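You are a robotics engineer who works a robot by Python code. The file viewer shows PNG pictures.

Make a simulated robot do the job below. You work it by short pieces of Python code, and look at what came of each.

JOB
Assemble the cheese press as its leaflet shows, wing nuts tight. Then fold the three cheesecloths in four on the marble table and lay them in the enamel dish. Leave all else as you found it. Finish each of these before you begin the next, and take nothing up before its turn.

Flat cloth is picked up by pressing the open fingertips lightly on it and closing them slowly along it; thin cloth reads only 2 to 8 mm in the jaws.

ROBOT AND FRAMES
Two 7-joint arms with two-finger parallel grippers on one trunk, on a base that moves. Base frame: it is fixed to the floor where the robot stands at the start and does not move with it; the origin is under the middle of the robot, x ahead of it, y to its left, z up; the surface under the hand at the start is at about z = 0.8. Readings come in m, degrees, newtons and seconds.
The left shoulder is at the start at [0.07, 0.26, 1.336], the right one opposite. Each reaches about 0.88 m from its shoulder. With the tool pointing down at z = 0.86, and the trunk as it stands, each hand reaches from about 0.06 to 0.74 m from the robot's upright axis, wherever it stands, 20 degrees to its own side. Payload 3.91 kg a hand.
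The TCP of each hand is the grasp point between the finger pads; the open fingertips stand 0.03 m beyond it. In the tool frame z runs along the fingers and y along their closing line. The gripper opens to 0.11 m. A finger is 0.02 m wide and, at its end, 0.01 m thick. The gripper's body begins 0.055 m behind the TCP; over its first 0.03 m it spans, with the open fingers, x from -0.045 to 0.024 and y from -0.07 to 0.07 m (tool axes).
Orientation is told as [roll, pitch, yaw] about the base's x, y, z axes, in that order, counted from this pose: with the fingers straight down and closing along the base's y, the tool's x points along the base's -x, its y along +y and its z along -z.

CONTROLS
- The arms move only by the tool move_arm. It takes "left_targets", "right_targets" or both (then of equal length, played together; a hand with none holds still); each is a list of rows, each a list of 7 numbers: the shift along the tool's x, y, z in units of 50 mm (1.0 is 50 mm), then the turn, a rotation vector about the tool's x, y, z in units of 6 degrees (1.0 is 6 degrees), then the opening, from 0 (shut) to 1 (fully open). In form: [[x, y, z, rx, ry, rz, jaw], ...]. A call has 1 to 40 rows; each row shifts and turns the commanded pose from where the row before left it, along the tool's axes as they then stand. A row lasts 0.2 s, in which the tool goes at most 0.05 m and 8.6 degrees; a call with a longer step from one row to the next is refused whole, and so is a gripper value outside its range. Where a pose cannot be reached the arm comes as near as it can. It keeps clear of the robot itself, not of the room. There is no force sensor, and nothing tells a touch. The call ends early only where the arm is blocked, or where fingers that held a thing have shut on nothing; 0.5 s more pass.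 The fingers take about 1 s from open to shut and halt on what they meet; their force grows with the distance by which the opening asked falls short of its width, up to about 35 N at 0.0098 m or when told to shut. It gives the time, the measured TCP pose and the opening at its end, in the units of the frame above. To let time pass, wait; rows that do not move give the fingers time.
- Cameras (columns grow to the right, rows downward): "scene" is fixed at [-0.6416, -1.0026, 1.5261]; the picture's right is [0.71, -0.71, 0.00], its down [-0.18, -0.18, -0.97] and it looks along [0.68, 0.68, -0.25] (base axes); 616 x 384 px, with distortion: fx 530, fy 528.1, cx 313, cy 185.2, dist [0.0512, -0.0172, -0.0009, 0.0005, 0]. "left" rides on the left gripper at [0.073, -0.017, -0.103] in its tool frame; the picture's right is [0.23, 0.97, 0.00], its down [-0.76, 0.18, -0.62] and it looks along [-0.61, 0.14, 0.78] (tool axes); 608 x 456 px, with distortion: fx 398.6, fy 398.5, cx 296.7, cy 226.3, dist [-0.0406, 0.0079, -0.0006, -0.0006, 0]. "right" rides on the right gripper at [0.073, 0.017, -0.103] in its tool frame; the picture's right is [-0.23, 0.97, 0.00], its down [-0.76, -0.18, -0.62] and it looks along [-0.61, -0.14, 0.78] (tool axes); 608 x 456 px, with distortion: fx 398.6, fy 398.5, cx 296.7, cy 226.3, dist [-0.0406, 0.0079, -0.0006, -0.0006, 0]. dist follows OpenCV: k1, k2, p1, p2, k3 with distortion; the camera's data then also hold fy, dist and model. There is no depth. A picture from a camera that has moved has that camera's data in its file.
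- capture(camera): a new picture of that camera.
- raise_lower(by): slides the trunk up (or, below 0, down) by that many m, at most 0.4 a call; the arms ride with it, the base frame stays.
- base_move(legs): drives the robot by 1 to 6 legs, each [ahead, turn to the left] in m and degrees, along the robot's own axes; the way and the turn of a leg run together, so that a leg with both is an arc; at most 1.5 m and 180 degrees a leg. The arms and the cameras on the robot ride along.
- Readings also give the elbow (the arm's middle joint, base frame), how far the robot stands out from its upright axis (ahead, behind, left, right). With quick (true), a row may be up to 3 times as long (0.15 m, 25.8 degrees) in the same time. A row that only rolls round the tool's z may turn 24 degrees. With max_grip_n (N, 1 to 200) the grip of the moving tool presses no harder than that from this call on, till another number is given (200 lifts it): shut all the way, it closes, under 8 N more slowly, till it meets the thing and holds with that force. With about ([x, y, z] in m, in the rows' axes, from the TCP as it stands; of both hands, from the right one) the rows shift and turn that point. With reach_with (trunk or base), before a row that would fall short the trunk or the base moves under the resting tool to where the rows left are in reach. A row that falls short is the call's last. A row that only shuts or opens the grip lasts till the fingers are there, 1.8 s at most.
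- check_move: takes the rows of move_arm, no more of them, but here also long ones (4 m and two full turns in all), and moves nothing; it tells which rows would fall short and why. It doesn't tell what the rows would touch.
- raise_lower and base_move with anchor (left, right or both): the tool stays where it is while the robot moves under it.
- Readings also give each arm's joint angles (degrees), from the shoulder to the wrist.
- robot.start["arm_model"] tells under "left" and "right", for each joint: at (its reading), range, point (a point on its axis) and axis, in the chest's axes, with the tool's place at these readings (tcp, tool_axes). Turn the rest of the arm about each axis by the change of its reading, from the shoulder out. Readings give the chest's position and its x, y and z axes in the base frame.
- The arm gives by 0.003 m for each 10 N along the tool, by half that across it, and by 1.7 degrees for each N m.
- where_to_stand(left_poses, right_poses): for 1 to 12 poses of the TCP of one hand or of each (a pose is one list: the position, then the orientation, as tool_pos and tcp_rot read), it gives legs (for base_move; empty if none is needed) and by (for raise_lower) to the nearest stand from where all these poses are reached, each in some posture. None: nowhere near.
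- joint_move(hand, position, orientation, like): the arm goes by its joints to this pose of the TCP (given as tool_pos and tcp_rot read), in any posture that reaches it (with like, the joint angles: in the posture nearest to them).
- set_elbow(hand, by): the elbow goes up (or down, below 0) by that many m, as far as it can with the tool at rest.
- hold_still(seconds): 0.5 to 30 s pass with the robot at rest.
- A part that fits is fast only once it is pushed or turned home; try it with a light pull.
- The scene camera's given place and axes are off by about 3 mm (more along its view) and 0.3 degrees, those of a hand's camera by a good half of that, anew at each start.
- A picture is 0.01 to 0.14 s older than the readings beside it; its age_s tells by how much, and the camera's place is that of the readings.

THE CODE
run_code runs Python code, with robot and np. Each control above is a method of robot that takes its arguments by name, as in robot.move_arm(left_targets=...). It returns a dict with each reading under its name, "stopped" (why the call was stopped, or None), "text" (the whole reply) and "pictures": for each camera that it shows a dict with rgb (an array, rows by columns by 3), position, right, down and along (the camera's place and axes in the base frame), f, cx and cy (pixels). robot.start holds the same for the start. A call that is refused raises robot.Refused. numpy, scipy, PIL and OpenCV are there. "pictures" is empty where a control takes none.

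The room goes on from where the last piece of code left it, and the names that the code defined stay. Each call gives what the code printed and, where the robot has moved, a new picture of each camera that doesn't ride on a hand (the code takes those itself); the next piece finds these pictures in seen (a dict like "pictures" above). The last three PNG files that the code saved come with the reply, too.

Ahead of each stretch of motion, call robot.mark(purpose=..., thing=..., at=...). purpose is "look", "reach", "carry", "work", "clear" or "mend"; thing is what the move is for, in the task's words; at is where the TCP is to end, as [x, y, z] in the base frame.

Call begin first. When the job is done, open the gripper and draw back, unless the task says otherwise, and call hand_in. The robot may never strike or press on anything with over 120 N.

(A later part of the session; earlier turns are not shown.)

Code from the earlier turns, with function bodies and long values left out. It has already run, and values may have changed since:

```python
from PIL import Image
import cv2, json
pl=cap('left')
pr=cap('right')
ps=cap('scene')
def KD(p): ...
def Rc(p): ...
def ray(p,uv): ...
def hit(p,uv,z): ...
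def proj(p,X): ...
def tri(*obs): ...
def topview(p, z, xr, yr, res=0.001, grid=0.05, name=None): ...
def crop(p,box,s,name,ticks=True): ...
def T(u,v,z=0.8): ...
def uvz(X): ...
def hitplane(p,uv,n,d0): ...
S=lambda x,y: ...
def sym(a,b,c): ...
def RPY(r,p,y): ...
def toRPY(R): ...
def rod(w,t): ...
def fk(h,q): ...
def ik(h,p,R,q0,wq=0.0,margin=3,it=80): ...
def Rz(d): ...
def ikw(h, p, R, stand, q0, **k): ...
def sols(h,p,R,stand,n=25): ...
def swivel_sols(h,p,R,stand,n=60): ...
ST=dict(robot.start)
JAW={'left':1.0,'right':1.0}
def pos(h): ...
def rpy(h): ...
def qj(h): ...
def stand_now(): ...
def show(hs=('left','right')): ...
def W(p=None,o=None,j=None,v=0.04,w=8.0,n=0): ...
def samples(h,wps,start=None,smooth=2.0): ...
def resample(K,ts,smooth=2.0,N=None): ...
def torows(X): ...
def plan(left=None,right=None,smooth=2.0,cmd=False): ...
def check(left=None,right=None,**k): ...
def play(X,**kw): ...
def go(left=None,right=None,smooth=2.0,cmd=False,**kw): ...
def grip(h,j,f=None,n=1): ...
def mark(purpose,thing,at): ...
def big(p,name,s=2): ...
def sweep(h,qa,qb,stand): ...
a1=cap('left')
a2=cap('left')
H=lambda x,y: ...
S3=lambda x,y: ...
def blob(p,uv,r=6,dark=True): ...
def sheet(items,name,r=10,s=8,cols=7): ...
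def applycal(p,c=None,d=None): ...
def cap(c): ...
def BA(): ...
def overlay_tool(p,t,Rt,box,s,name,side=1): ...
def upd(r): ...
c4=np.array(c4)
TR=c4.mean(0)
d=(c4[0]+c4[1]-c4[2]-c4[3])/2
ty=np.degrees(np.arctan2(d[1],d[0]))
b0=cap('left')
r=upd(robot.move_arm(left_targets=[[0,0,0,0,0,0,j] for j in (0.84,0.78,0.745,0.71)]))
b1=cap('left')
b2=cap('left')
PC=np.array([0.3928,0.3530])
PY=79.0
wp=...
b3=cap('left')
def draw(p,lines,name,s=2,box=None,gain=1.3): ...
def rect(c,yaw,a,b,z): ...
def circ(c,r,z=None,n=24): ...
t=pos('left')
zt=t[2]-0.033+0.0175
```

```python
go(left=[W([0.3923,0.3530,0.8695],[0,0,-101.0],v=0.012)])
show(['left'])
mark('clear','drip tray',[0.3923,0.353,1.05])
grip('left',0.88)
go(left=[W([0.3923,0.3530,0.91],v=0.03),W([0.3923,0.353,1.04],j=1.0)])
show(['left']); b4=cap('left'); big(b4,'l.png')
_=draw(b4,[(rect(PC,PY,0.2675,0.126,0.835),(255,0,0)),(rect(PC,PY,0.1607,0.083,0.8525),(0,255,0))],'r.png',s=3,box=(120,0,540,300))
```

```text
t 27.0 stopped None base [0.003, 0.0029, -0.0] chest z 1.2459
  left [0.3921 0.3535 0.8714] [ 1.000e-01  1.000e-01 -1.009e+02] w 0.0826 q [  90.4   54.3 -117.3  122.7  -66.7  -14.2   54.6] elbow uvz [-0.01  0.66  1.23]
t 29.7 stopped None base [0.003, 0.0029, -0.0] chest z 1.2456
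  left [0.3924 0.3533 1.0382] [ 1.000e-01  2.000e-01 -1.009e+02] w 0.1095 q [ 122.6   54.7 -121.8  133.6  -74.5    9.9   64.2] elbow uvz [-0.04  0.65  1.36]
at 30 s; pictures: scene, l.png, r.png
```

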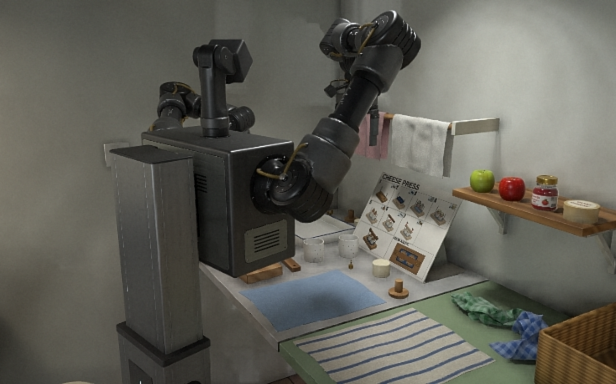

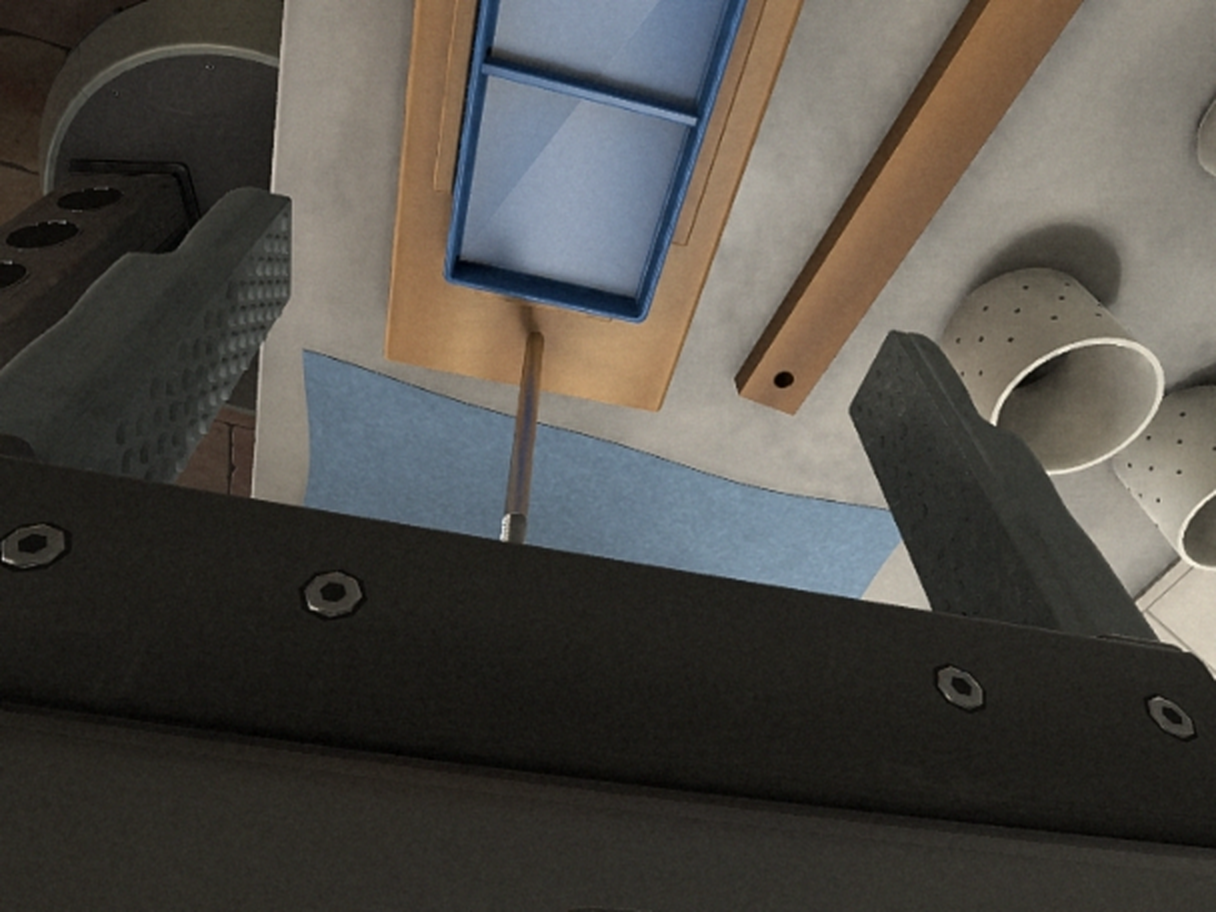

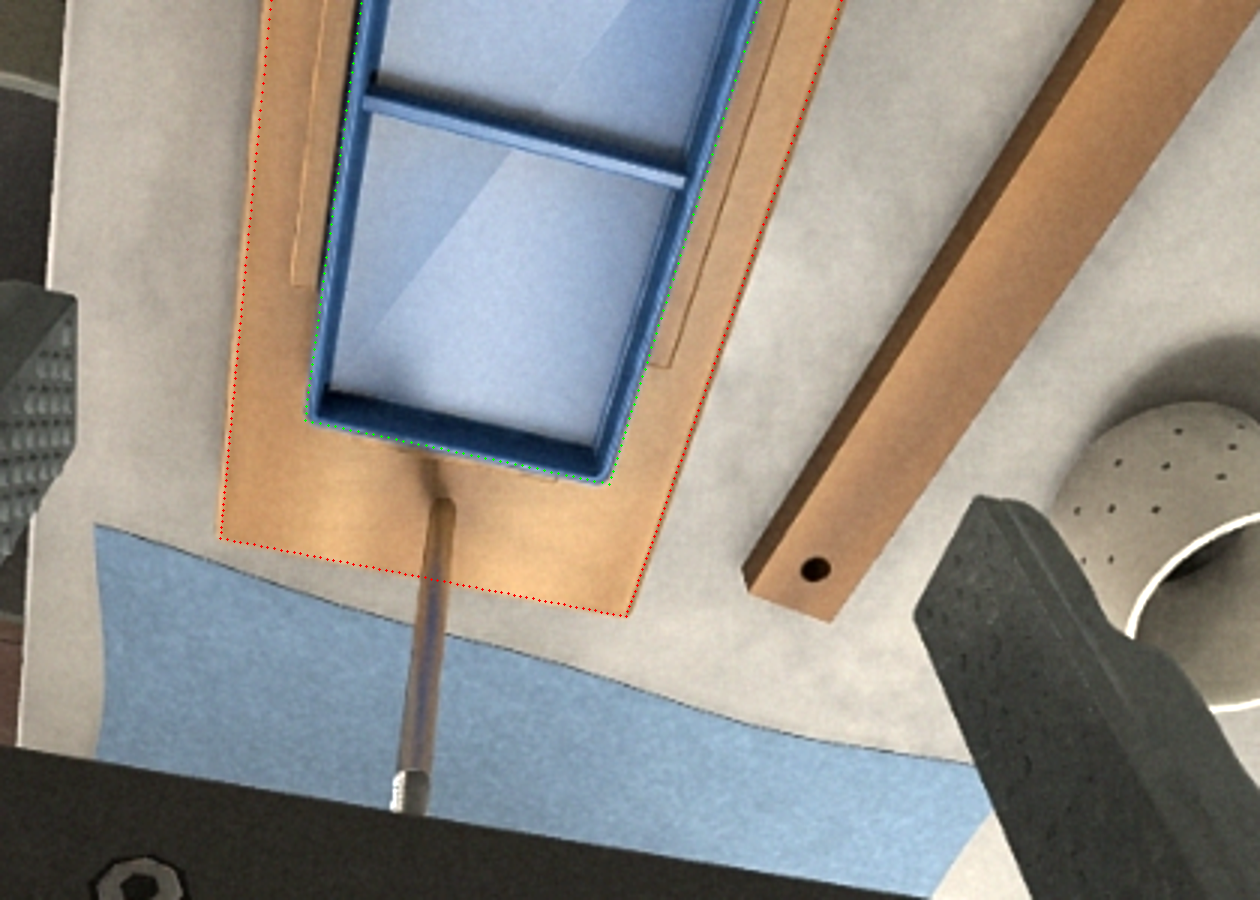

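```python
from scipy.ndimage import map_coordinates, gaussian_filter
from scipy.optimize import minimize
def handmask(p):
    g=gaussian_filter(p['rgb'].astype(float).mean(2),1); 
    m=np.ones(g.shape,bool)
    if p['cam']!='scene':
        dark=(g<75)&(np.abs(p['rgb'][...,0].astype(int)-p['rgb'][...,2])<16)
        n,lab=cv2.connectedComponents(dark.astype(np.uint8)); m=~cv2.dilate((lab==lab[400,300]).astype(np.uint8),np.ones((7,7))).astype(bool)
    return m
def fitcircle(pics,c,r,mode='ridge',fixz=False,fixr=False,chan=None,arc=None):
    th=np.linspace(0,2*np.pi,120,endpoint=False); c=np.array(c,float)
    M=[handmask(p) for p in pics]
    x=np.r_[c,r]
    for sig in (2.0,1.0,0.6):
        G=[gaussian_filter(p['rgb'].astype(float).mean(2) if chan is None else p['rgb'].astype(float)@np.array(chan),sig) for p in pics]
        def pts(x,dr=0): return np.stack([x[0]+(x[3]+dr)*np.cos(th),x[1]+(x[3]+dr)*np.sin(th),np.full(len(th),x[2])],1)
        ok=[]
        for p,m in zip(pics,M):
            uv=proj(p,pts(x)); h,w=m.shape; v=(uv[:,0]>3)&(uv[:,0]<w-4)&(uv[:,1]>3)&(uv[:,1]<h-4)
            v[v]=m[uv[v,1].astype(int),uv[v,0].astype(int)]; ok.append(v)
        def full(y):
            z=x.copy(); z[:2]=y[:2]
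            if not fixz: z[2]=y[2]
            if not fixr: z[3]=y[3]
            return z
        def f(y):
            z=full(y/1000); tot=0
            for p,g,v in zip(pics,G,ok):
                if not v.any(): continue
                px=np.linalg.norm(z[:3]-p['position'])/p['f']*max(sig,0.8)*1.3
                I=lambda dr:map_coordinates(g,proj(p,pts(z,dr)[v])[:,::-1].T,order=1)
                if mode=='ridge': tot+=(2*I(0)-I(px+0.001)-I(-px-0.001)).sum()
                elif mode=='in': tot+=(I(-px)-I(px)).sum()
                elif mode=='out': tot+=(I(px)-I(-px)).sum()
                else: tot+=np.abs(I(px)-I(-px)).sum()
            return -tot
        y0=x*1000; s=minimize(f,y0,method='Nelder-Mead',options=dict(initial_simplex=np.vstack([y0,y0+np.eye(4)*1.0]),xatol=0.02,fatol=0.1)); x=full(s.x/1000)
    return x
def showcirc(pics,cs,name,r=45,s=4,cols=4):
    tiles=[]
    for p in pics:
        uv=proj(p,cs[0][:3])[0]; q=dict(p); pad=100
        q['rgb']=np.pad(p['rgb'],((pad,pad),(pad,pad),(0,0))); q['cx']=p['cx']+pad; q['cy']=p['cy']+pad
        x,y=int(uv[0])+pad,int(uv[1])+pad
        tiles.append(draw(q,[(circ(c[:3],c[3]),(255,0,0)) for c in cs],None,s=s,box=(x-r,y-r,x+r,y+r),gain=1.1))
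    cols=min(cols,len(tiles))
    while len(tiles)%cols: tiles.append(np.zeros_like(tiles[0]))
    Image.fromarray(np.vstack([np.hstack(tiles[i:i+cols]) for i in range(0,len(tiles),cols)])).save(name)
M1=fitcircle([pl,pr,a1,a2,b4],[0.601,0.239,0.869],0.034); print('M1',M1.round(4))
g=hit(pl,H(324,324),M1[2]); M2=fitcircle([pl,pr,b4],g,M1[3],fixz=True,fixr=True); print('M2',M2.round(4))
C1=fitcircle([pl,pr],[0.6624,-0.0126,0.845],0.029,mode='in'); print('C1',C1.round(4))
showcirc([pl,pr,a1,a2,b4],[M1],'l.png',r=55,s=3); showcirc([pl,pr,b4],[M2],'r.png'); showcirc([pl,pr,ps],[C1,[*C1[:2],0.8,C1[3]]],'s.png',r=30,s=6)
```

```text
M1 [0.6049 0.2394 0.8665 0.0346]
M2 [0.7227 0.179  0.8665 0.0346]
C1 [ 0.6652 -0.012   0.8436  0.0284]
at 30 s; pictures: l.png, r.png, s.png
```

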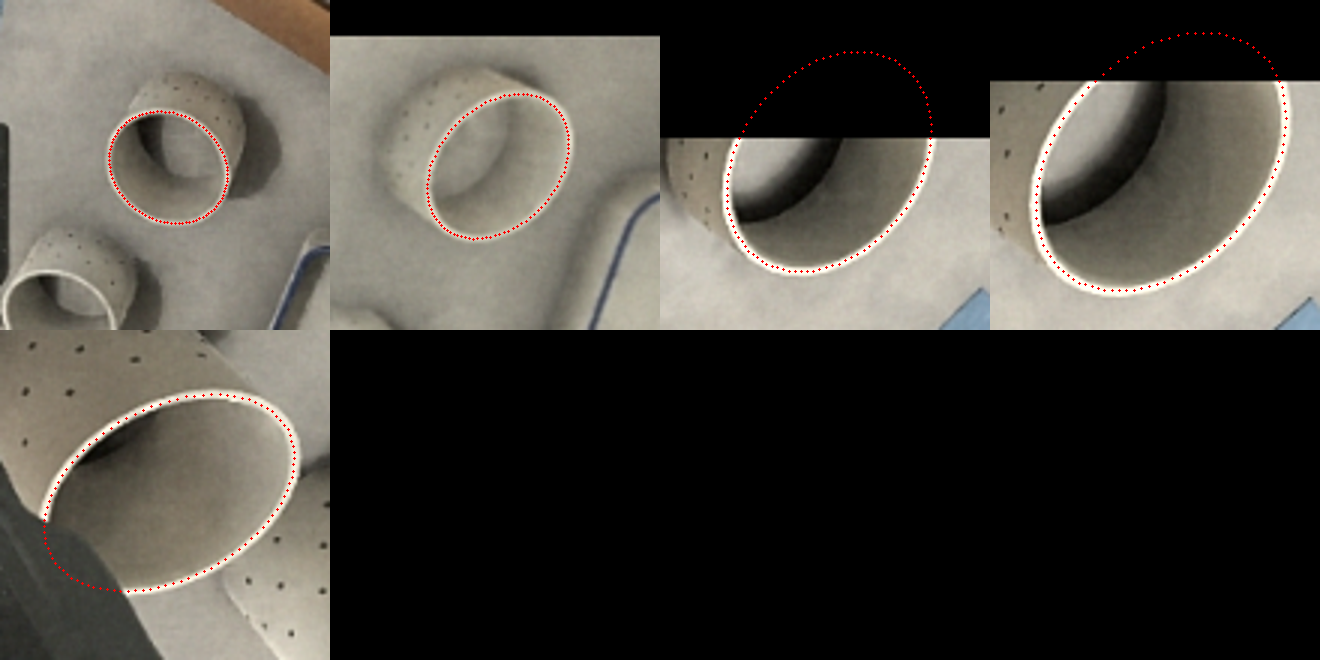

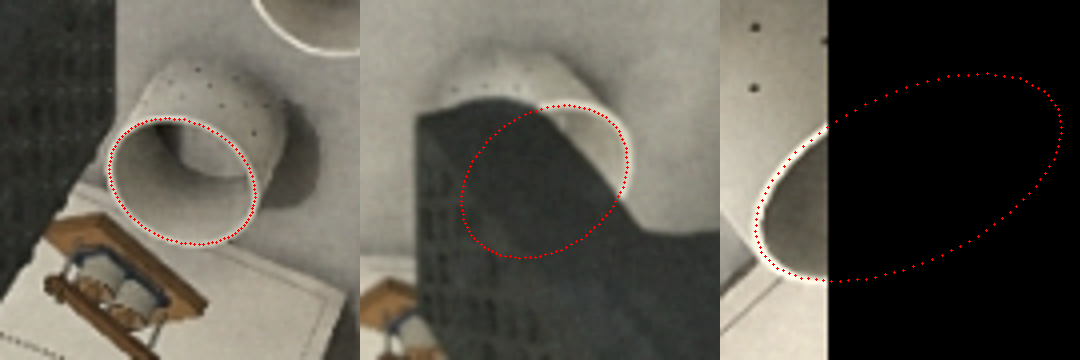

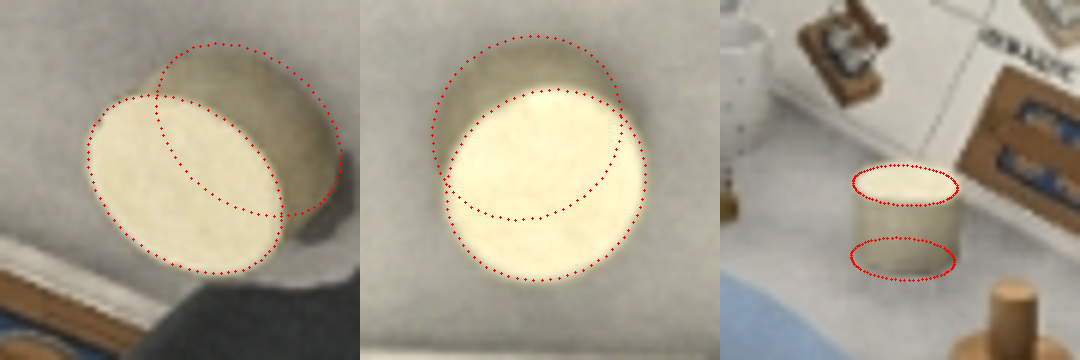

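```python
def close_to(h,w,squeeze=0.004):
    j0=JAW[h]; jt=max(0,(w-squeeze)/0.11); jc=(w+0.002)/0.11
    js=list(np.linspace(j0,jc,max(1,int(np.ceil((j0-jc)/0.12)))+1)[1:]) if j0>jc else []
    js+=[(jc+jt)/2,jt]
    r=upd(robot.move_arm(**{h+'_targets':[[0,0,0,0,0,0,float(j)] for j in js]})); JAW[h]=jt
    print('grip',h,r[h+'_width'],r['stopped']); return r[h+'_width']
mark('reach','first mould',[*M1[:2],0.872])
go(left=[W([0.47,0.31,1.04],[0,0,-101]),W([*M1[:2],1.02],j=0.9)])
upd(robot.raise_lower(by=-0.09)); c1=cap('left')
m=fitcircle([c1],M1[:3],M1[3],fixz=True,fixr=True); print(m.round(4))
show(['left'])
_=draw(c1,[(circ(M1[:3],M1[3]),(255,0,0))],'l.png')
if np.linalg.norm(m[:2]-M1[:2])<0.003:
    g=(m[:2]+M1[:2])/2
    go(left=[W([*g,0.872],[0,0,-101],v=0.03)]); close_to('left',0.072); show(['left'])
    c2=cap('left'); big(c2,'r.png')
```

```text
[0.6045 0.2404 0.8665 0.0346]
t 33.7 stopped None base [0.003, 0.0029, -0.0] chest z 1.1558
  left [0.6042 0.2385 0.9307] [   0.3    0.  -100.9] w 0.0986 q [ 109.6   21.8 -122.2   81.5  -68.    21.3   47.7] elbow uvz [0.14 0.51 1.26]
grip left 0.0714 None
t 36.4 stopped None base [0.003, 0.0029, -0.0] chest z 1.1557
  left [0.6054 0.24   0.8719] [-2.000e-01  1.000e-01 -1.009e+02] w 0.0714 q [ 103.2   21.5 -122.8   79.4  -64.8   17.1   47.2] elbow uvz [0.15 0.52 1.22]
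at 36 s; pictures: scene, l.png, r.png
```

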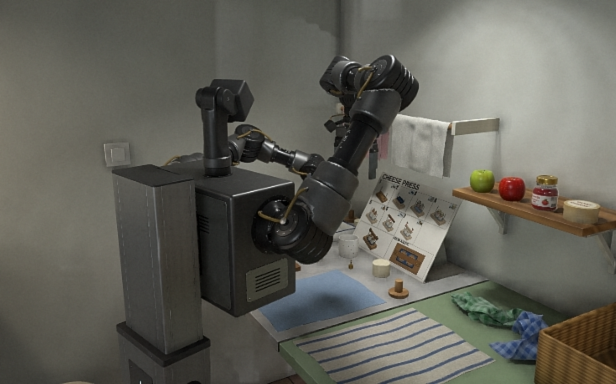

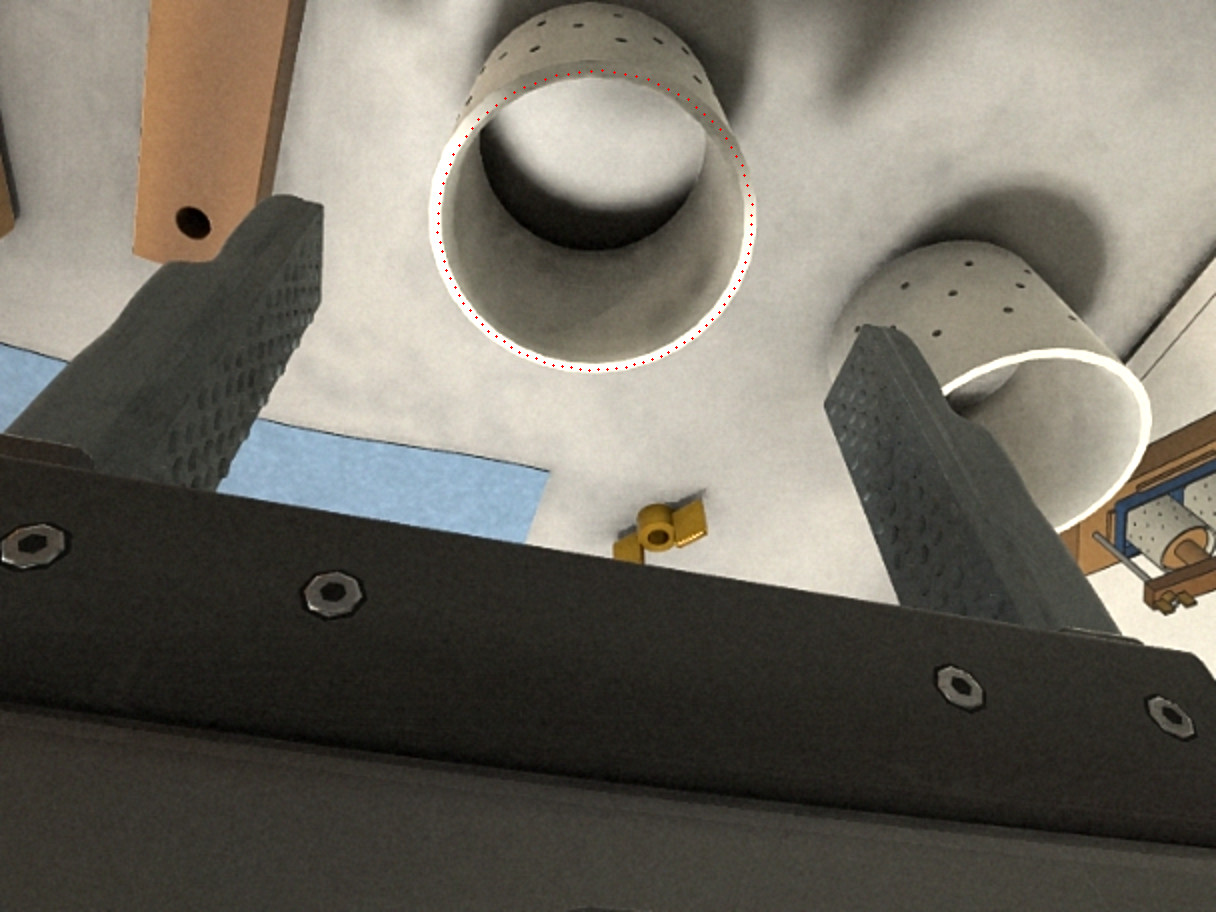

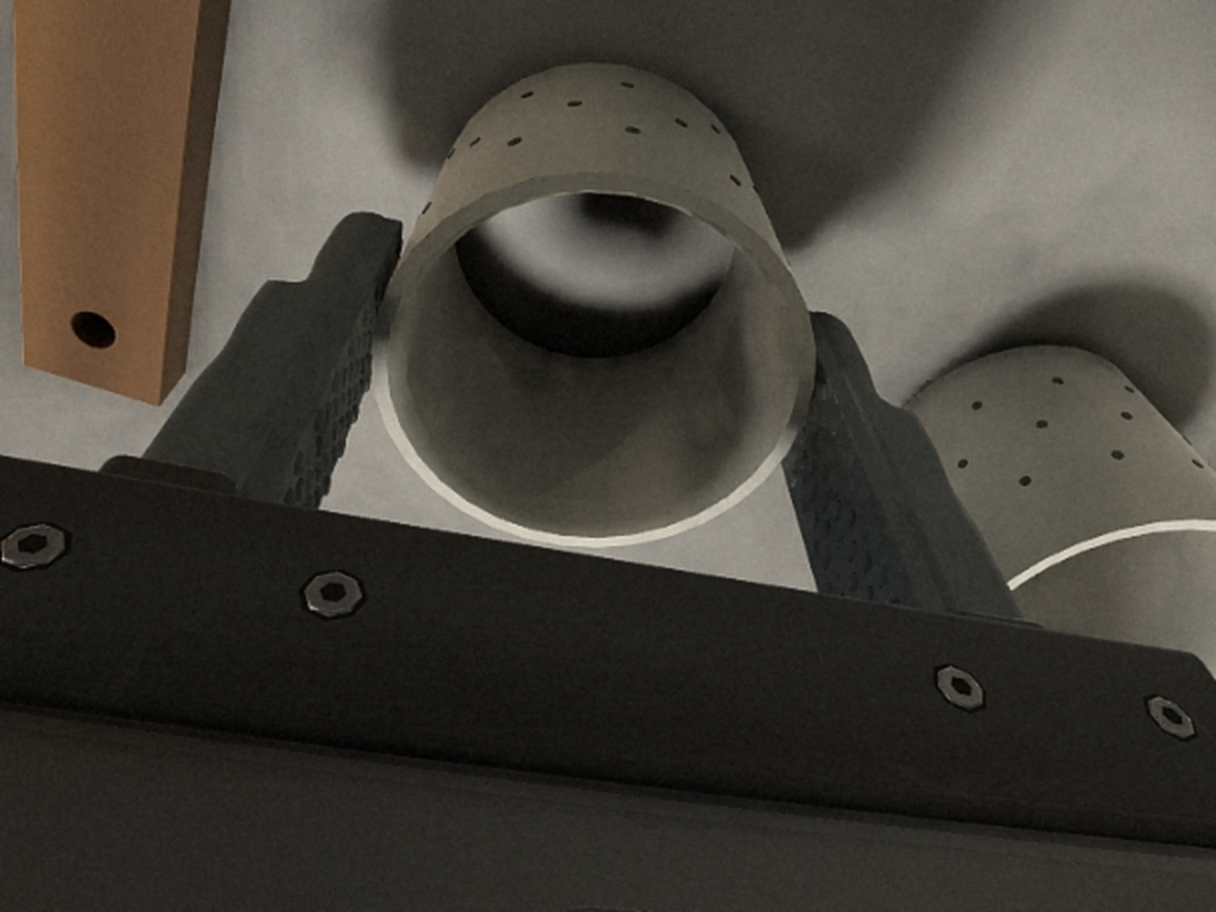

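```python
E=np.array([np.cos(np.radians(PY)),np.sin(np.radians(PY))]); Nn=np.array([E[1],-E[0]])  # Nn: away from robot
KR=PC-0.0395*E; KL=PC+0.0395*E
mark('carry','first mould',[*KR,0.910])
wp=[W([*M1[:2],0.93],[0,0,-101],v=0.03),W([*(KR+0.11*Nn),0.955]),W([*KR,0.955]),W([*KR,0.935],v=0.02)]
if check(left=wp): go(left=wp)
show(['left']); c3=cap('left')
t=pos('left'); m=fitcircle([c3],[t[0],t[1],t[2]-0.0055],M1[3],fixz=True,fixr=True); print('in hand',(m[:3]-t).round(4),'err to target',(m[:2]-KR).round(4))
_=draw(c3,[(circ(m[:3],m[3]),(255,0,0)),(rect(PC,PY,0.1607,0.083,0.8525),(0,255,0)),(rect(PC,PY,0.0001,0.083,0.850),(0,255,0))],'l.png',s=3,box=(120,0,540,300))
```

```text
11 rows: every row is in reach
t 39.0 stopped None base [0.003, 0.0029, -0.0] chest z 1.156
  left [0.3846 0.3153 0.9347] [   0.    -0.3 -101.4] w 0.0714 q [ 117.9   49.7 -118.8  136.8  -72.3    7.3   72.4] elbow uvz [-0.    0.64  1.27]
in hand [ 0.0003  0.0002 -0.0055] err to target [-0.0004  0.0013]
at 39 s; pictures: scene, l.png
```

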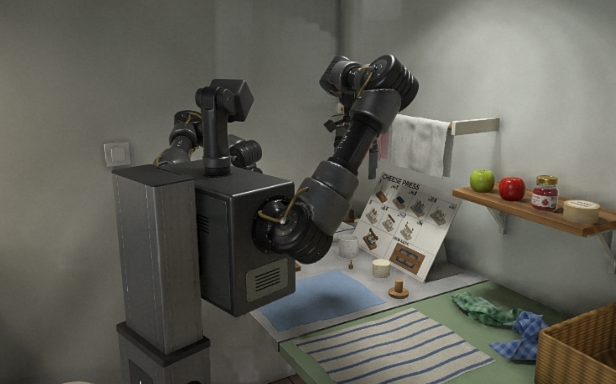

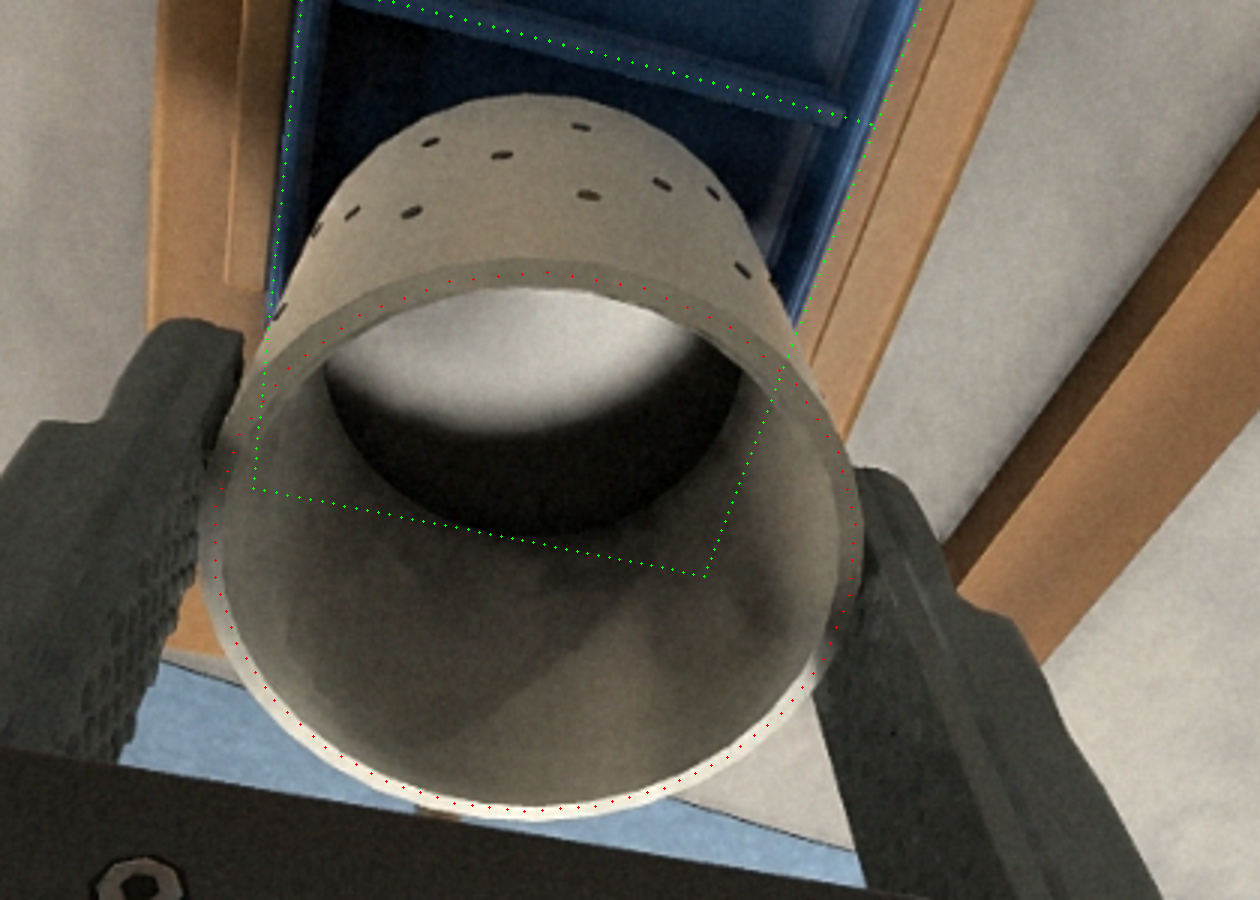

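```python
go(left=[W([*(KR-0.0005*E),0.9102],[0,0,-101],v=0.012)]); show(['left'])
mark('clear','first mould',[*KR,0.96])
grip('left',0.84)
go(left=[W([*KR,0.965],v=0.03)])
c4=cap('left'); m=fitcircle([c4],[*KR,0.9045],M1[3],fixr=True); print('placed',m.round(4),(m[:2]-KR).round(4)); MR=m
mark('reach','second mould',[*M2[:2],0.872])
wp=[W([*(KR+0.08*Nn),0.965],[0,0,-101]),W([*M2[:2],0.94]),W([*M2[:2],0.92],v=0.025)]
if check(left=wp+[W([*M2[:2],0.872])]): go(left=wp)
show(['left']); c5=cap('left')
m=fitcircle([c5],M2[:3],M1[3],fixz=True,fixr=True); print(m.round(4))
_=draw(c4,[(circ(MR[:3],MR[3]),(255,0,0))],'l.png'); _=draw(c5,[(circ(m[:3],m[3]),(255,0,0))],'r.png')
```

```text
t 40.5 stopped None base [0.003, 0.0029, -0.0] chest z 1.1561
  left [0.3856 0.3135 0.9115] [   0.     0.2 -100.9] w 0.0714 q [ 114.8   48.4 -120.8  136.   -70.5    2.9   72.8] elbow uvz [0.01 0.63 1.25]
placed [0.3857 0.3139 0.9064 0.0346] [ 0.0004 -0.0003]
14 rows: left hand would fall short: row 11, 12 (row 11: joint 3 at its end (1 is at the shoulder); short by 0.009 m and 0.0 degrees; another posture of the arm reaches the last pose; with reach_with the robot looks for a place from which the rows are in reach)
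t 42.5 stopped None base [0.003, 0.0029, -0.0] chest z 1.156
  left [0.3855 0.3149 0.965 ] [   0.     0.2 -100.9] w 0.0925 q [ 122.5   49.5 -117.3  137.2  -74.    12.6   73.6] elbow uvz [-0.01  0.63  1.29]
[0.7227 0.179  0.8665 0.0346]
at 43 s; pictures: scene, l.png, r.png
```

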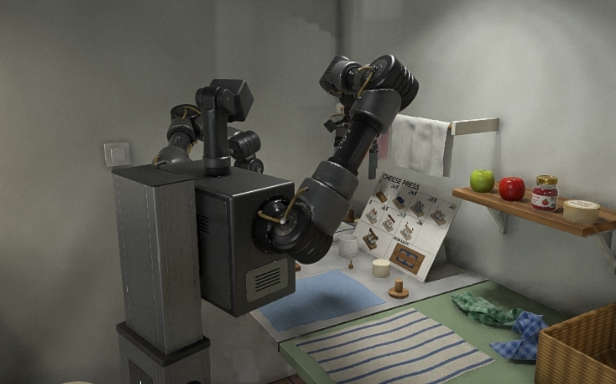

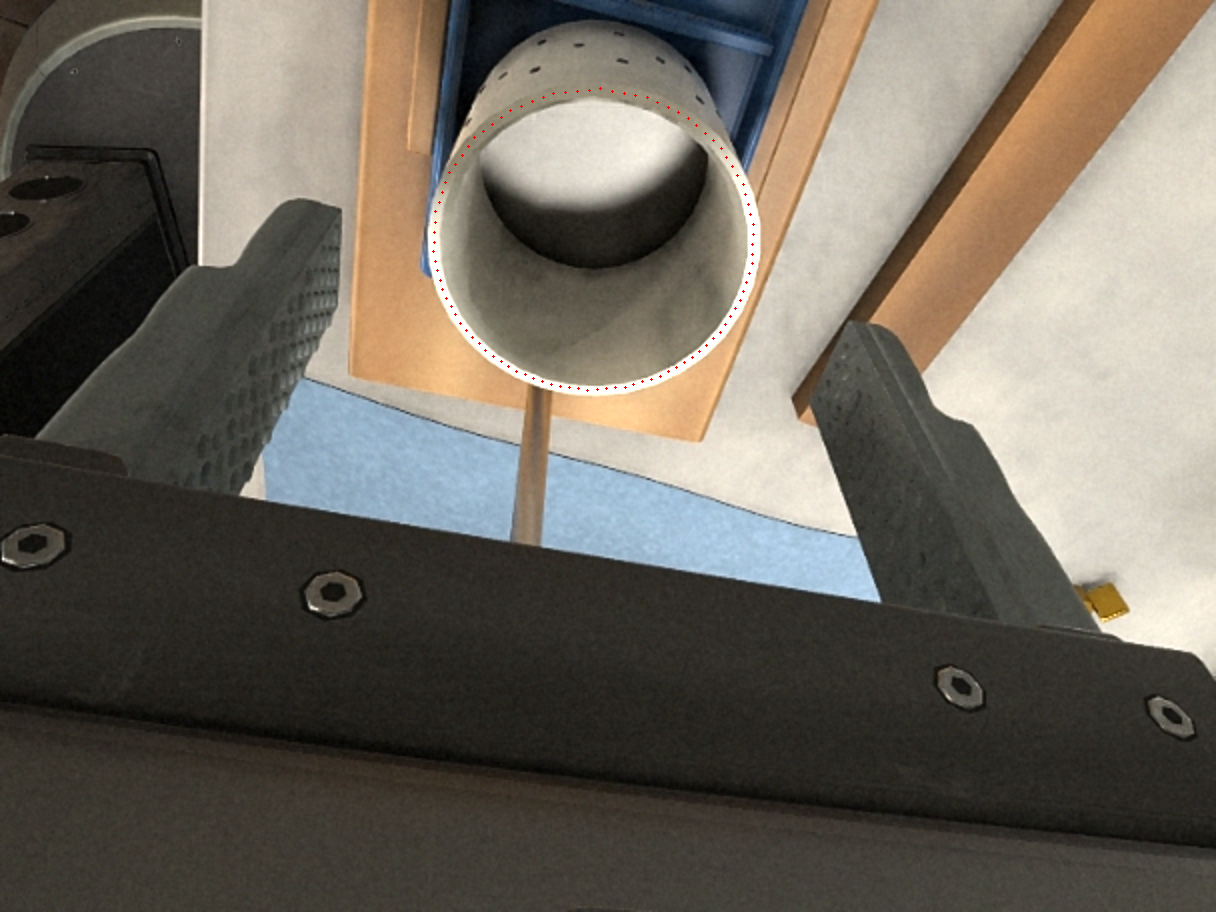

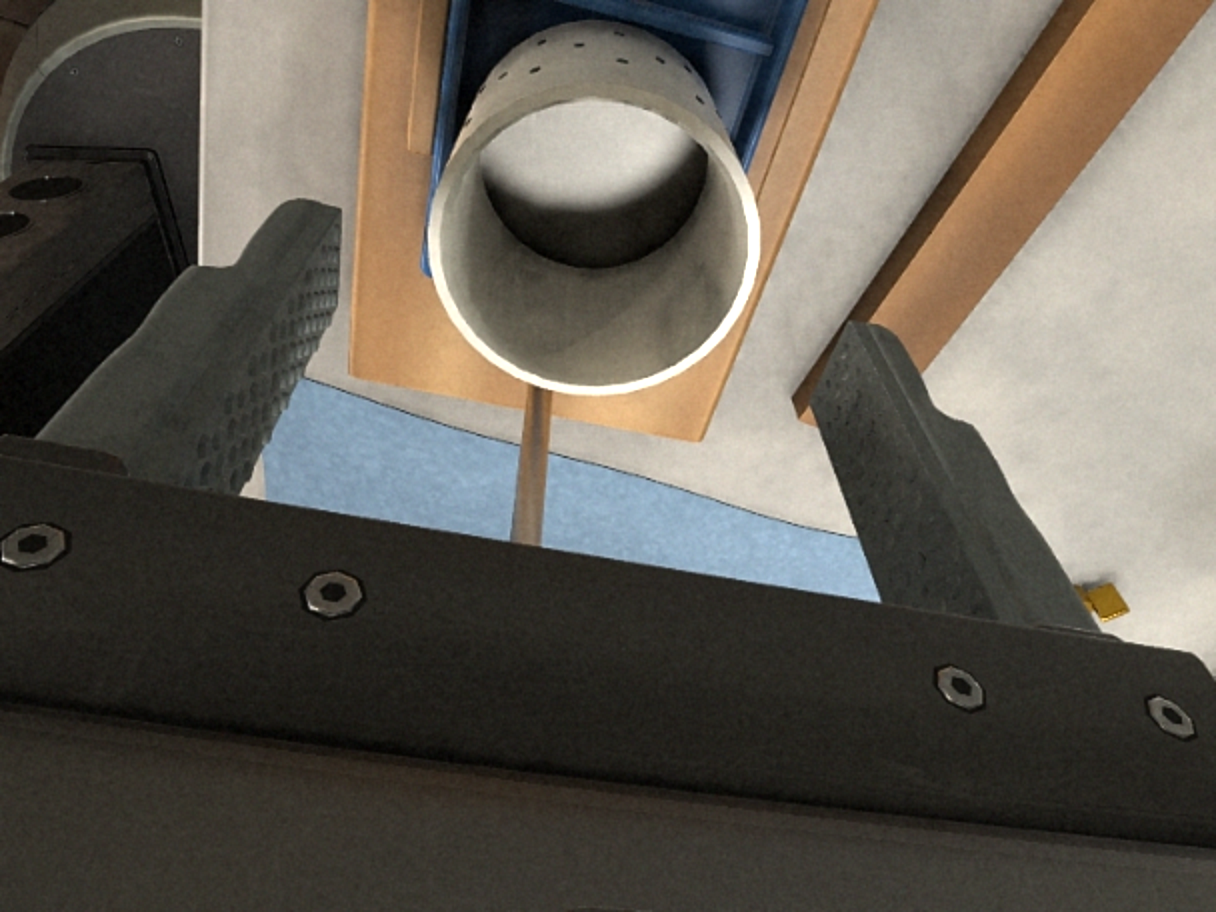

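```python
def track(h,X,stand=None,q0=None):
    stand=stand or stand_now(); q=qj(h) if q0 is None else np.array(q0,float); out=[]
    for x in X:
        q,e,pts=ikw(h,x[:3],RPY(*x[3:6]),stand,q,margin=1); out.append((q,e,pts))
    return out
def maxreach(h,q0,stand,z,az=0,yaw=-101):
    sh=np.array(stand[:2])+(Rz(stand[2])@[0.07,0.26 if h=='left' else -0.26,0])[:2]; q=np.array(q0,float); best=0
    for d in np.arange(0.4,0.72,0.005):
        q,e,_=ikw(h,[*(sh+d*np.array([np.cos(np.radians(az)),np.sin(np.radians(az))])),z],RPY(0,0,yaw),stand,q,margin=1)
        if e>1e-3: break
        best=d;qb=q
    return round(best,3),qb.round(0)
for cz in (1.1,1.156,1.22,1.3):
    print(cz,[maxreach('left',[103,21,-122,79,-65,17,47],(0,0,0,cz),z,-7) for z in (0.84,0.87,0.92)])
for zz in (0.915,0.905):
    check(left=[W([*(KR+0.08*Nn),0.965],[0,0,-101]),W([*(M2[:2]-[0.06,0]),zz]),W([*M2[:2],zz],v=0.02),W([*M2[:2],0.872],v=0.015)])
```

```text
1.1 [(np.float64(0.64), array([  97.,   -5., -144.,   30.,  -63.,   50.,   33.])), (np.float64(0.64), array([ 100.,   -5., -145.,   31.,  -65.,   52.,   32.])), (np.float64(0.635), array([ 106.,   -5., -145.,   33.,  -68.,   55.,   30.]))]
1.156 [(np.float64(0.64), array([  91.,   -6., -146.,   26.,  -58.,   49.,   35.])), (np.float64(0.64), array([  95.,   -5., -144.,   29.,  -61.,   49.,   33.])), (np.float64(0.64), array([ 100.,   -5., -144.,   31.,  -65.,   52.,   32.]))]
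1.22 [(np.float64(0.63), array([  84.,   -6., -145.,   24.,  -54.,   45.,   36.])), (np.float64(0.635), array([  88.,   -6., -145.,   25.,  -56.,   46.,   36.])), (np.float64(0.64), array([  93.,   -5., -145.,   27.,  -60.,   49.,   34.]))]
1.3 [(np.float64(0.605), array([  77.,   -5., -143.,   22.,  -50.,   38.,   37.])), (np.float64(0.615), array([  80.,   -5., -143.,   23.,  -52.,   40.,   37.])), (np.float64(0.63), array([  84.,   -6., -145.,   24.,  -54.,   45.,   36.]))]
16 rows: left hand would fall short: row 12, 13 (row 12: joint 3 at its end (1 is at the shoulder); short by 0.009 m and 0.0 degrees; another posture of the arm reaches the last pose; with reach_with the robot looks for a place from which the rows are in reach)
16 rows: left hand would fall short: row 13 (row 13: joint 3 at its end (1 is at the shoulder); short by 0.014 m and 0.0 degrees; another posture of the arm reaches the last pose; with reach_with the robot looks for a place from which the rows are in reach)
at 43 s; pictures: scene
```

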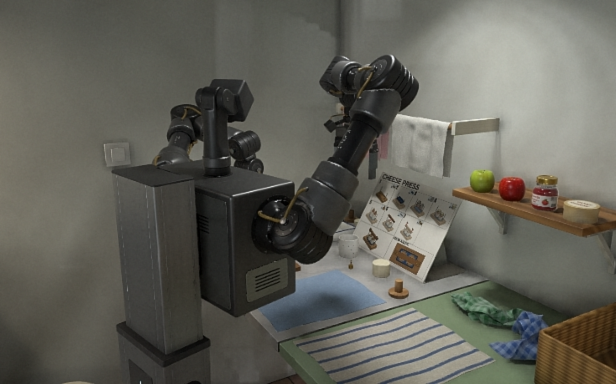

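```python
def testposes(h,stand,poses,q0):
    q=np.array(q0,float); res=[]
    for name,p,o in poses:
        q2,e,pts=ikw(h,p,RPY(*o),stand,q,margin=1,it=200); res.append(f'{name}:{"ok" if e<1e-3 else round(e,3)} {q2.round(0).astype(int).tolist()} ev{uvz(pts[3])[1]:.2f}')
    return res
for dx,cz in ((0.03,1.156),(0.035,1.156),(0.035,1.22),(0.05,1.156)):
    print(dx,cz)
    for s in testposes('left',(dx,0,0,cz),[('M2',[*M2[:2],0.872],[0,0,-101]),('M2h',[*M2[:2],0.94],[0,0,-101]),('C1',[*C1[:2],0.86],[0,0,-101]),('KRh',[*KR,0.985],[0,0,-101]),('KR',[*KR,0.935],[0,0,-101]),('KLh',[*KL,0.985],[0,0,-101])],qj('left')): print('  ',s)
```

```text
0.03 1.156
   M2:ok [96, -2, -134, 36, -66, 39, 32] ev0.39
   M2h:ok [103, -2, -136, 37, -70, 44, 31] ev0.38
   C1:ok [95, -20, -132, 36, -65, 38, 51] ev0.27
   KRh:ok [140, 45, -137, 143, -59, 14, 77] ev0.61
   KR:ok [126, 47, -130, 143, -64, 5, 77] ev0.63
   KLh:ok [130, 63, -120, 135, -82, 17, 58] ev0.68
0.035 1.156
   M2:ok [97, 0, -132, 40, -66, 36, 33] ev0.40
   M2h:ok [104, 0, -133, 41, -71, 41, 32] ev0.40
   C1:ok [96, -18, -130, 39, -65, 36, 52] ev0.28
   KRh:0.003 [144, 40, -146, 143, -51, 13, 76] ev0.60
   KR:0.002 [134, 41, -146, 143, -51, 3, 76] ev0.61
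   KLh:ok [130, 63, -120, 136, -82, 17, 59] ev0.68
0.035 1.22
   M2:ok [90, -2, -134, 33, -62, 36, 33] ev0.39
   M2h:ok [97, 0, -132, 40, -66, 36, 33] ev0.40
   C1:ok [88, -21, -136, 30, -62, 36, 50] ev0.26
   KRh:ok [131, 40, -146, 143, -51, 0, 76] ev0.61
   KR:ok [108, 49, -122, 141, -69, -7, 76] ev0.65
   KLh:ok [120, 64, -123, 136, -77, 5, 58] ev0.68
0.05 1.156
   M2:ok [99, 4, -127, 49, -66, 30, 37] ev0.43
   M2h:ok [105, 4, -128, 50, -71, 35, 36] ev0.42
   C1:ok [98, -15, -126, 48, -65, 30, 56] ev0.30
   KRh:0.013 [145, 41, -146, 143, -52, 16, 76] ev0.60
   KR:0.012 [134, 41, -146, 143, -51, 5, 75] ev0.61
   KLh:ok [132, 65, -120, 140, -83, 17, 60] ev0.68
at 43 s; pictures: none, as the robot has not moved
```

```python
mark('reach','second mould',[*M2[:2],0.872])
r=upd(robot.base_move(legs=[[0.04,0]])); show(['left'])
wp=[W([*(KR+0.12*Nn),0.965],[0,0,-101]),W([*M2[:2],0.93]),W([*M2[:2],0.92],v=0.025)]
if check(left=wp+[W([*M2[:2],0.872])]):
    go(left=wp)
    show(['left']); c5=cap('left')
    m=fitcircle([c5],M2[:3],M1[3],fixz=True,fixr=True); print(m.round(4),M2.round(4))
    _=draw(c5,[(circ(m[:3],m[3]),(255,0,0))],'r.png')
```

```text
t 44.0 stopped None base [0.0385, 0.0003, 0.0] chest z 1.156
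  left [0.4235 0.315  0.9655] [   0.     0.2 -100.9] w 0.0925 q [ 122.4   49.4 -117.3  137.2  -74.    12.6   73.6] elbow uvz [0.03 0.64 1.29]
12 rows: every row is in reach
t 46.7 stopped None base [0.0384, 0.0003, 0.0] chest z 1.1558
  left [0.7238 0.1793 0.9189] [-1.000e-01  1.000e-01 -1.009e+02] w 0.0925 q [ 102.8    1.  -132.5   44.2  -67.8   38.6   35.1] elbow uvz [0.24 0.4  1.22]
[0.7227 0.1804 0.8665 0.0346] [0.7227 0.179  0.8665 0.0346]
at 47 s; pictures: scene, r.png
```

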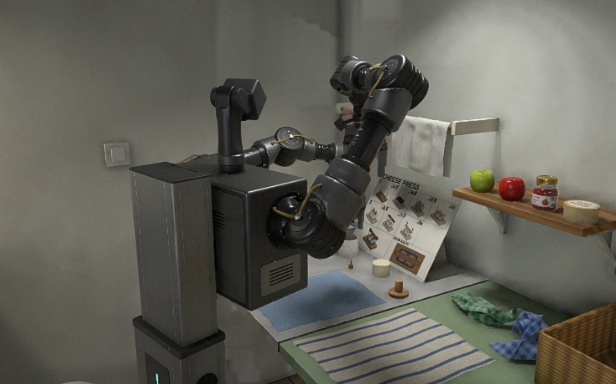

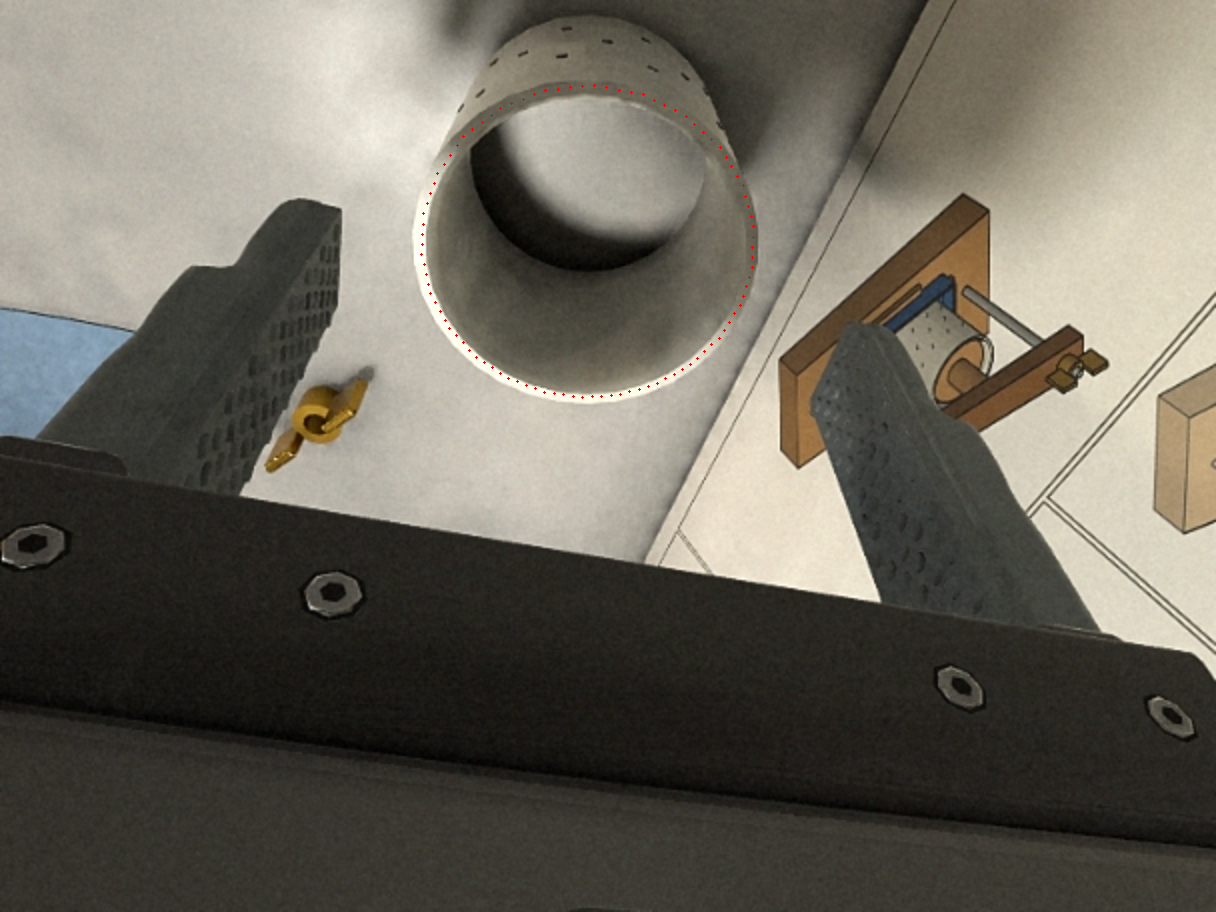

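```python
g=m[:2]
go(left=[W([*g,0.872],[0,0,-101],v=0.025)]); w=close_to('left',0.072)
mark('carry','second mould',[*KL,0.910])
wp=[W([*(g-[0.01,0]),0.92],[0,0,-101],v=0.03),W([*(KL+0.15*Nn+0.01*E),0.95]),W([*(KL+0.01*E),0.95],v=0.03),W([*KL,0.935],v=0.012)]
if w>0.068 and check(left=wp): go(left=wp)
show(['left']); c6=cap('left')
t=pos('left'); m=fitcircle([c6],[t[0],t[1],t[2]-0.0055],M1[3],fixz=True,fixr=True); print('in hand',(m[:3]-t).round(4),'err to target',(m[:2]-KL).round(4))
_=draw(c6,[(circ(m[:3],m[3]),(255,0,0)),(rect(PC,PY,0.1607,0.083,0.8525),(0,255,0)),(circ(MR[:3],MR[3]),(0,255,0))],'l.png',s=3,box=(120,0,540,300))
```

```text
grip left 0.0707 None
17 rows: every row is in reach
t 53.4 stopped None base [0.0384, 0.0003, 0.0] chest z 1.1557
  left [0.4013 0.3936 0.9353] [-1.000e-01 -3.000e-01 -1.014e+02] w 0.0707 q [ 124.6   63.8 -124.9  136.5  -77.     7.9   57.6] elbow uvz [-0.05  0.68  1.25]
in hand [-0.0005  0.0015 -0.0055] err to target [0.0004 0.0033]
at 53 s; pictures: scene, l.png
```

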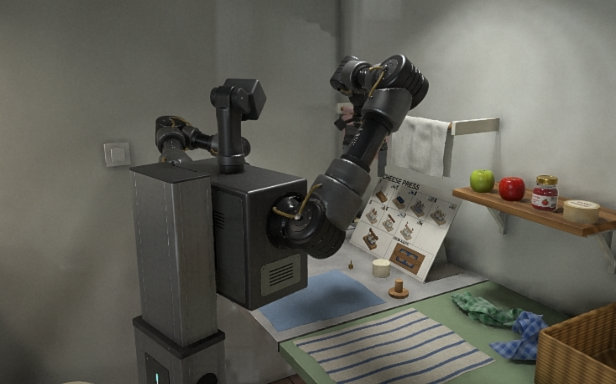

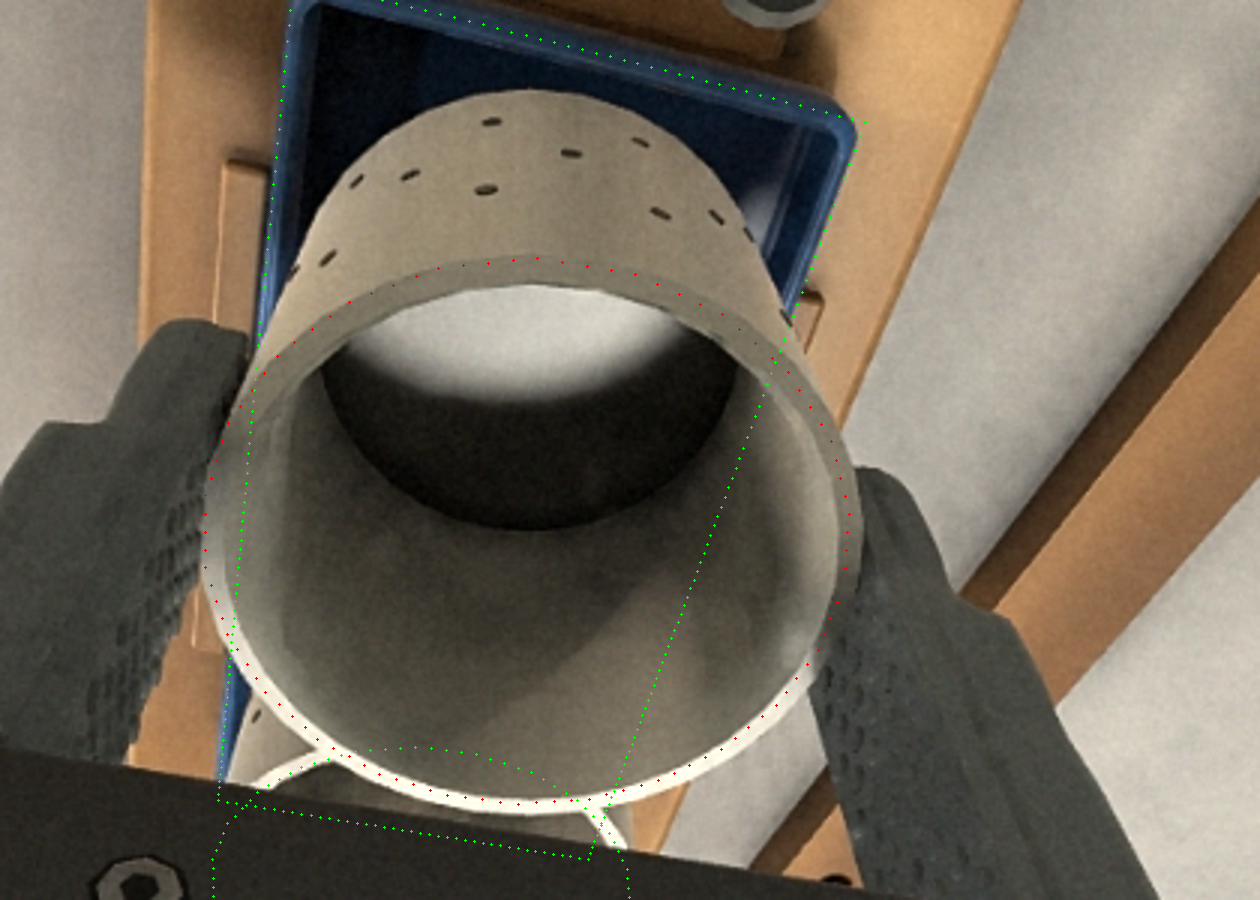

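```python
go(left=[W([0.4005,0.3922,0.928],[0,0,-101],v=0.008),W([0.4005,0.3922,0.9105],v=0.012)]); show(['left'])
mark('clear','second mould',[*KL,0.965])
grip('left',0.80)
go(left=[W([*KL,0.965],v=0.03)])
c7=cap('left'); m=fitcircle([c7],[*KL,0.906],M1[3],fixr=True); print('placed',m.round(4),(m[:2]-KL).round(4)); ML=m
_=draw(c7,[(circ(ML[:3],ML[3]),(255,0,0)),(circ(MR[:3],MR[3]),(255,0,0))],'l.png')
wl=[W([*(KL+0.09*Nn),0.965],[0,0,-101]),W([*C1[:2],0.93],j=0.75),W([*C1[:2],0.91],v=0.025)]
wr=[W([0.40,-0.33,1.15],[0,0,79])]
check(left=wl,right=wr); check(right=wr)
X=plan(left=wl,right=wr)
for a,b in zip(track('left',X['left'][::2]),track('right',X['right'][::2])): print(a[0].round(0),b[0].round(0),round(a[1],4),round(b[1],4))
```

```text
t 54.7 stopped None base [0.0384, 0.0003, 0.0] chest z 1.1564
  left [0.3999 0.3922 0.9123] [ 3.000e-01  1.000e-01 -1.009e+02] w 0.0707 q [ 121.3   63.2 -127.1  136.3  -74.3    2.9   58.1] elbow uvz [-0.05  0.68  1.24]
placed [0.4003 0.393  0.9072 0.0346] [-0.0001  0.0013]
16 rows: every row is in reach
12 rows: every row is in reach
[ 129.   64. -123.  138.  -80.   13.   59.] [ 141.    8. -105.   92.  -83.   51.  170.] 0.0 0.0
[ 126.   59. -123.  130.  -78.   13.   56.] [ 142.   11. -104.   97.  -82.   50.  166.] 0.0 0.0
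[ 121.   48. -122.  118.  -74.   14.   55.] [ 142.   18. -104.  104.  -80.   49.  157.] 0.0 0.0
[ 117.   37. -119.  112.  -71.   15.   62.] [ 143.   24. -105.  111.  -80.   48.  147.] 0.0 0.0
[ 114.   26. -117.  104.  -69.   17.   65.] [ 145.   29. -107.  117.  -79.   47.  135.] 0.0 0.0
[ 111.   14. -116.   91.  -69.   20.   65.] [ 146.   35. -108.  122.  -80.   46.  123.] 0.0002 0.0
[ 108.    2. -118.   74.  -69.   25.   62.] [ 148.   41. -110.  126.  -82.   46.  108.] 0.0 0.0
[ 105.  -13. -124.   51.  -69.   34.   55.] [ 151.   46. -114.  129.  -83.   45.   93.] 0.0001 0.0001
[ 102.  -17. -127.   45.  -68.   37.   54.] [ 154.   48. -118.  130.  -83.   45.   85.] 0.0001 0.0
at 57 s; pictures: scene, l.png
```

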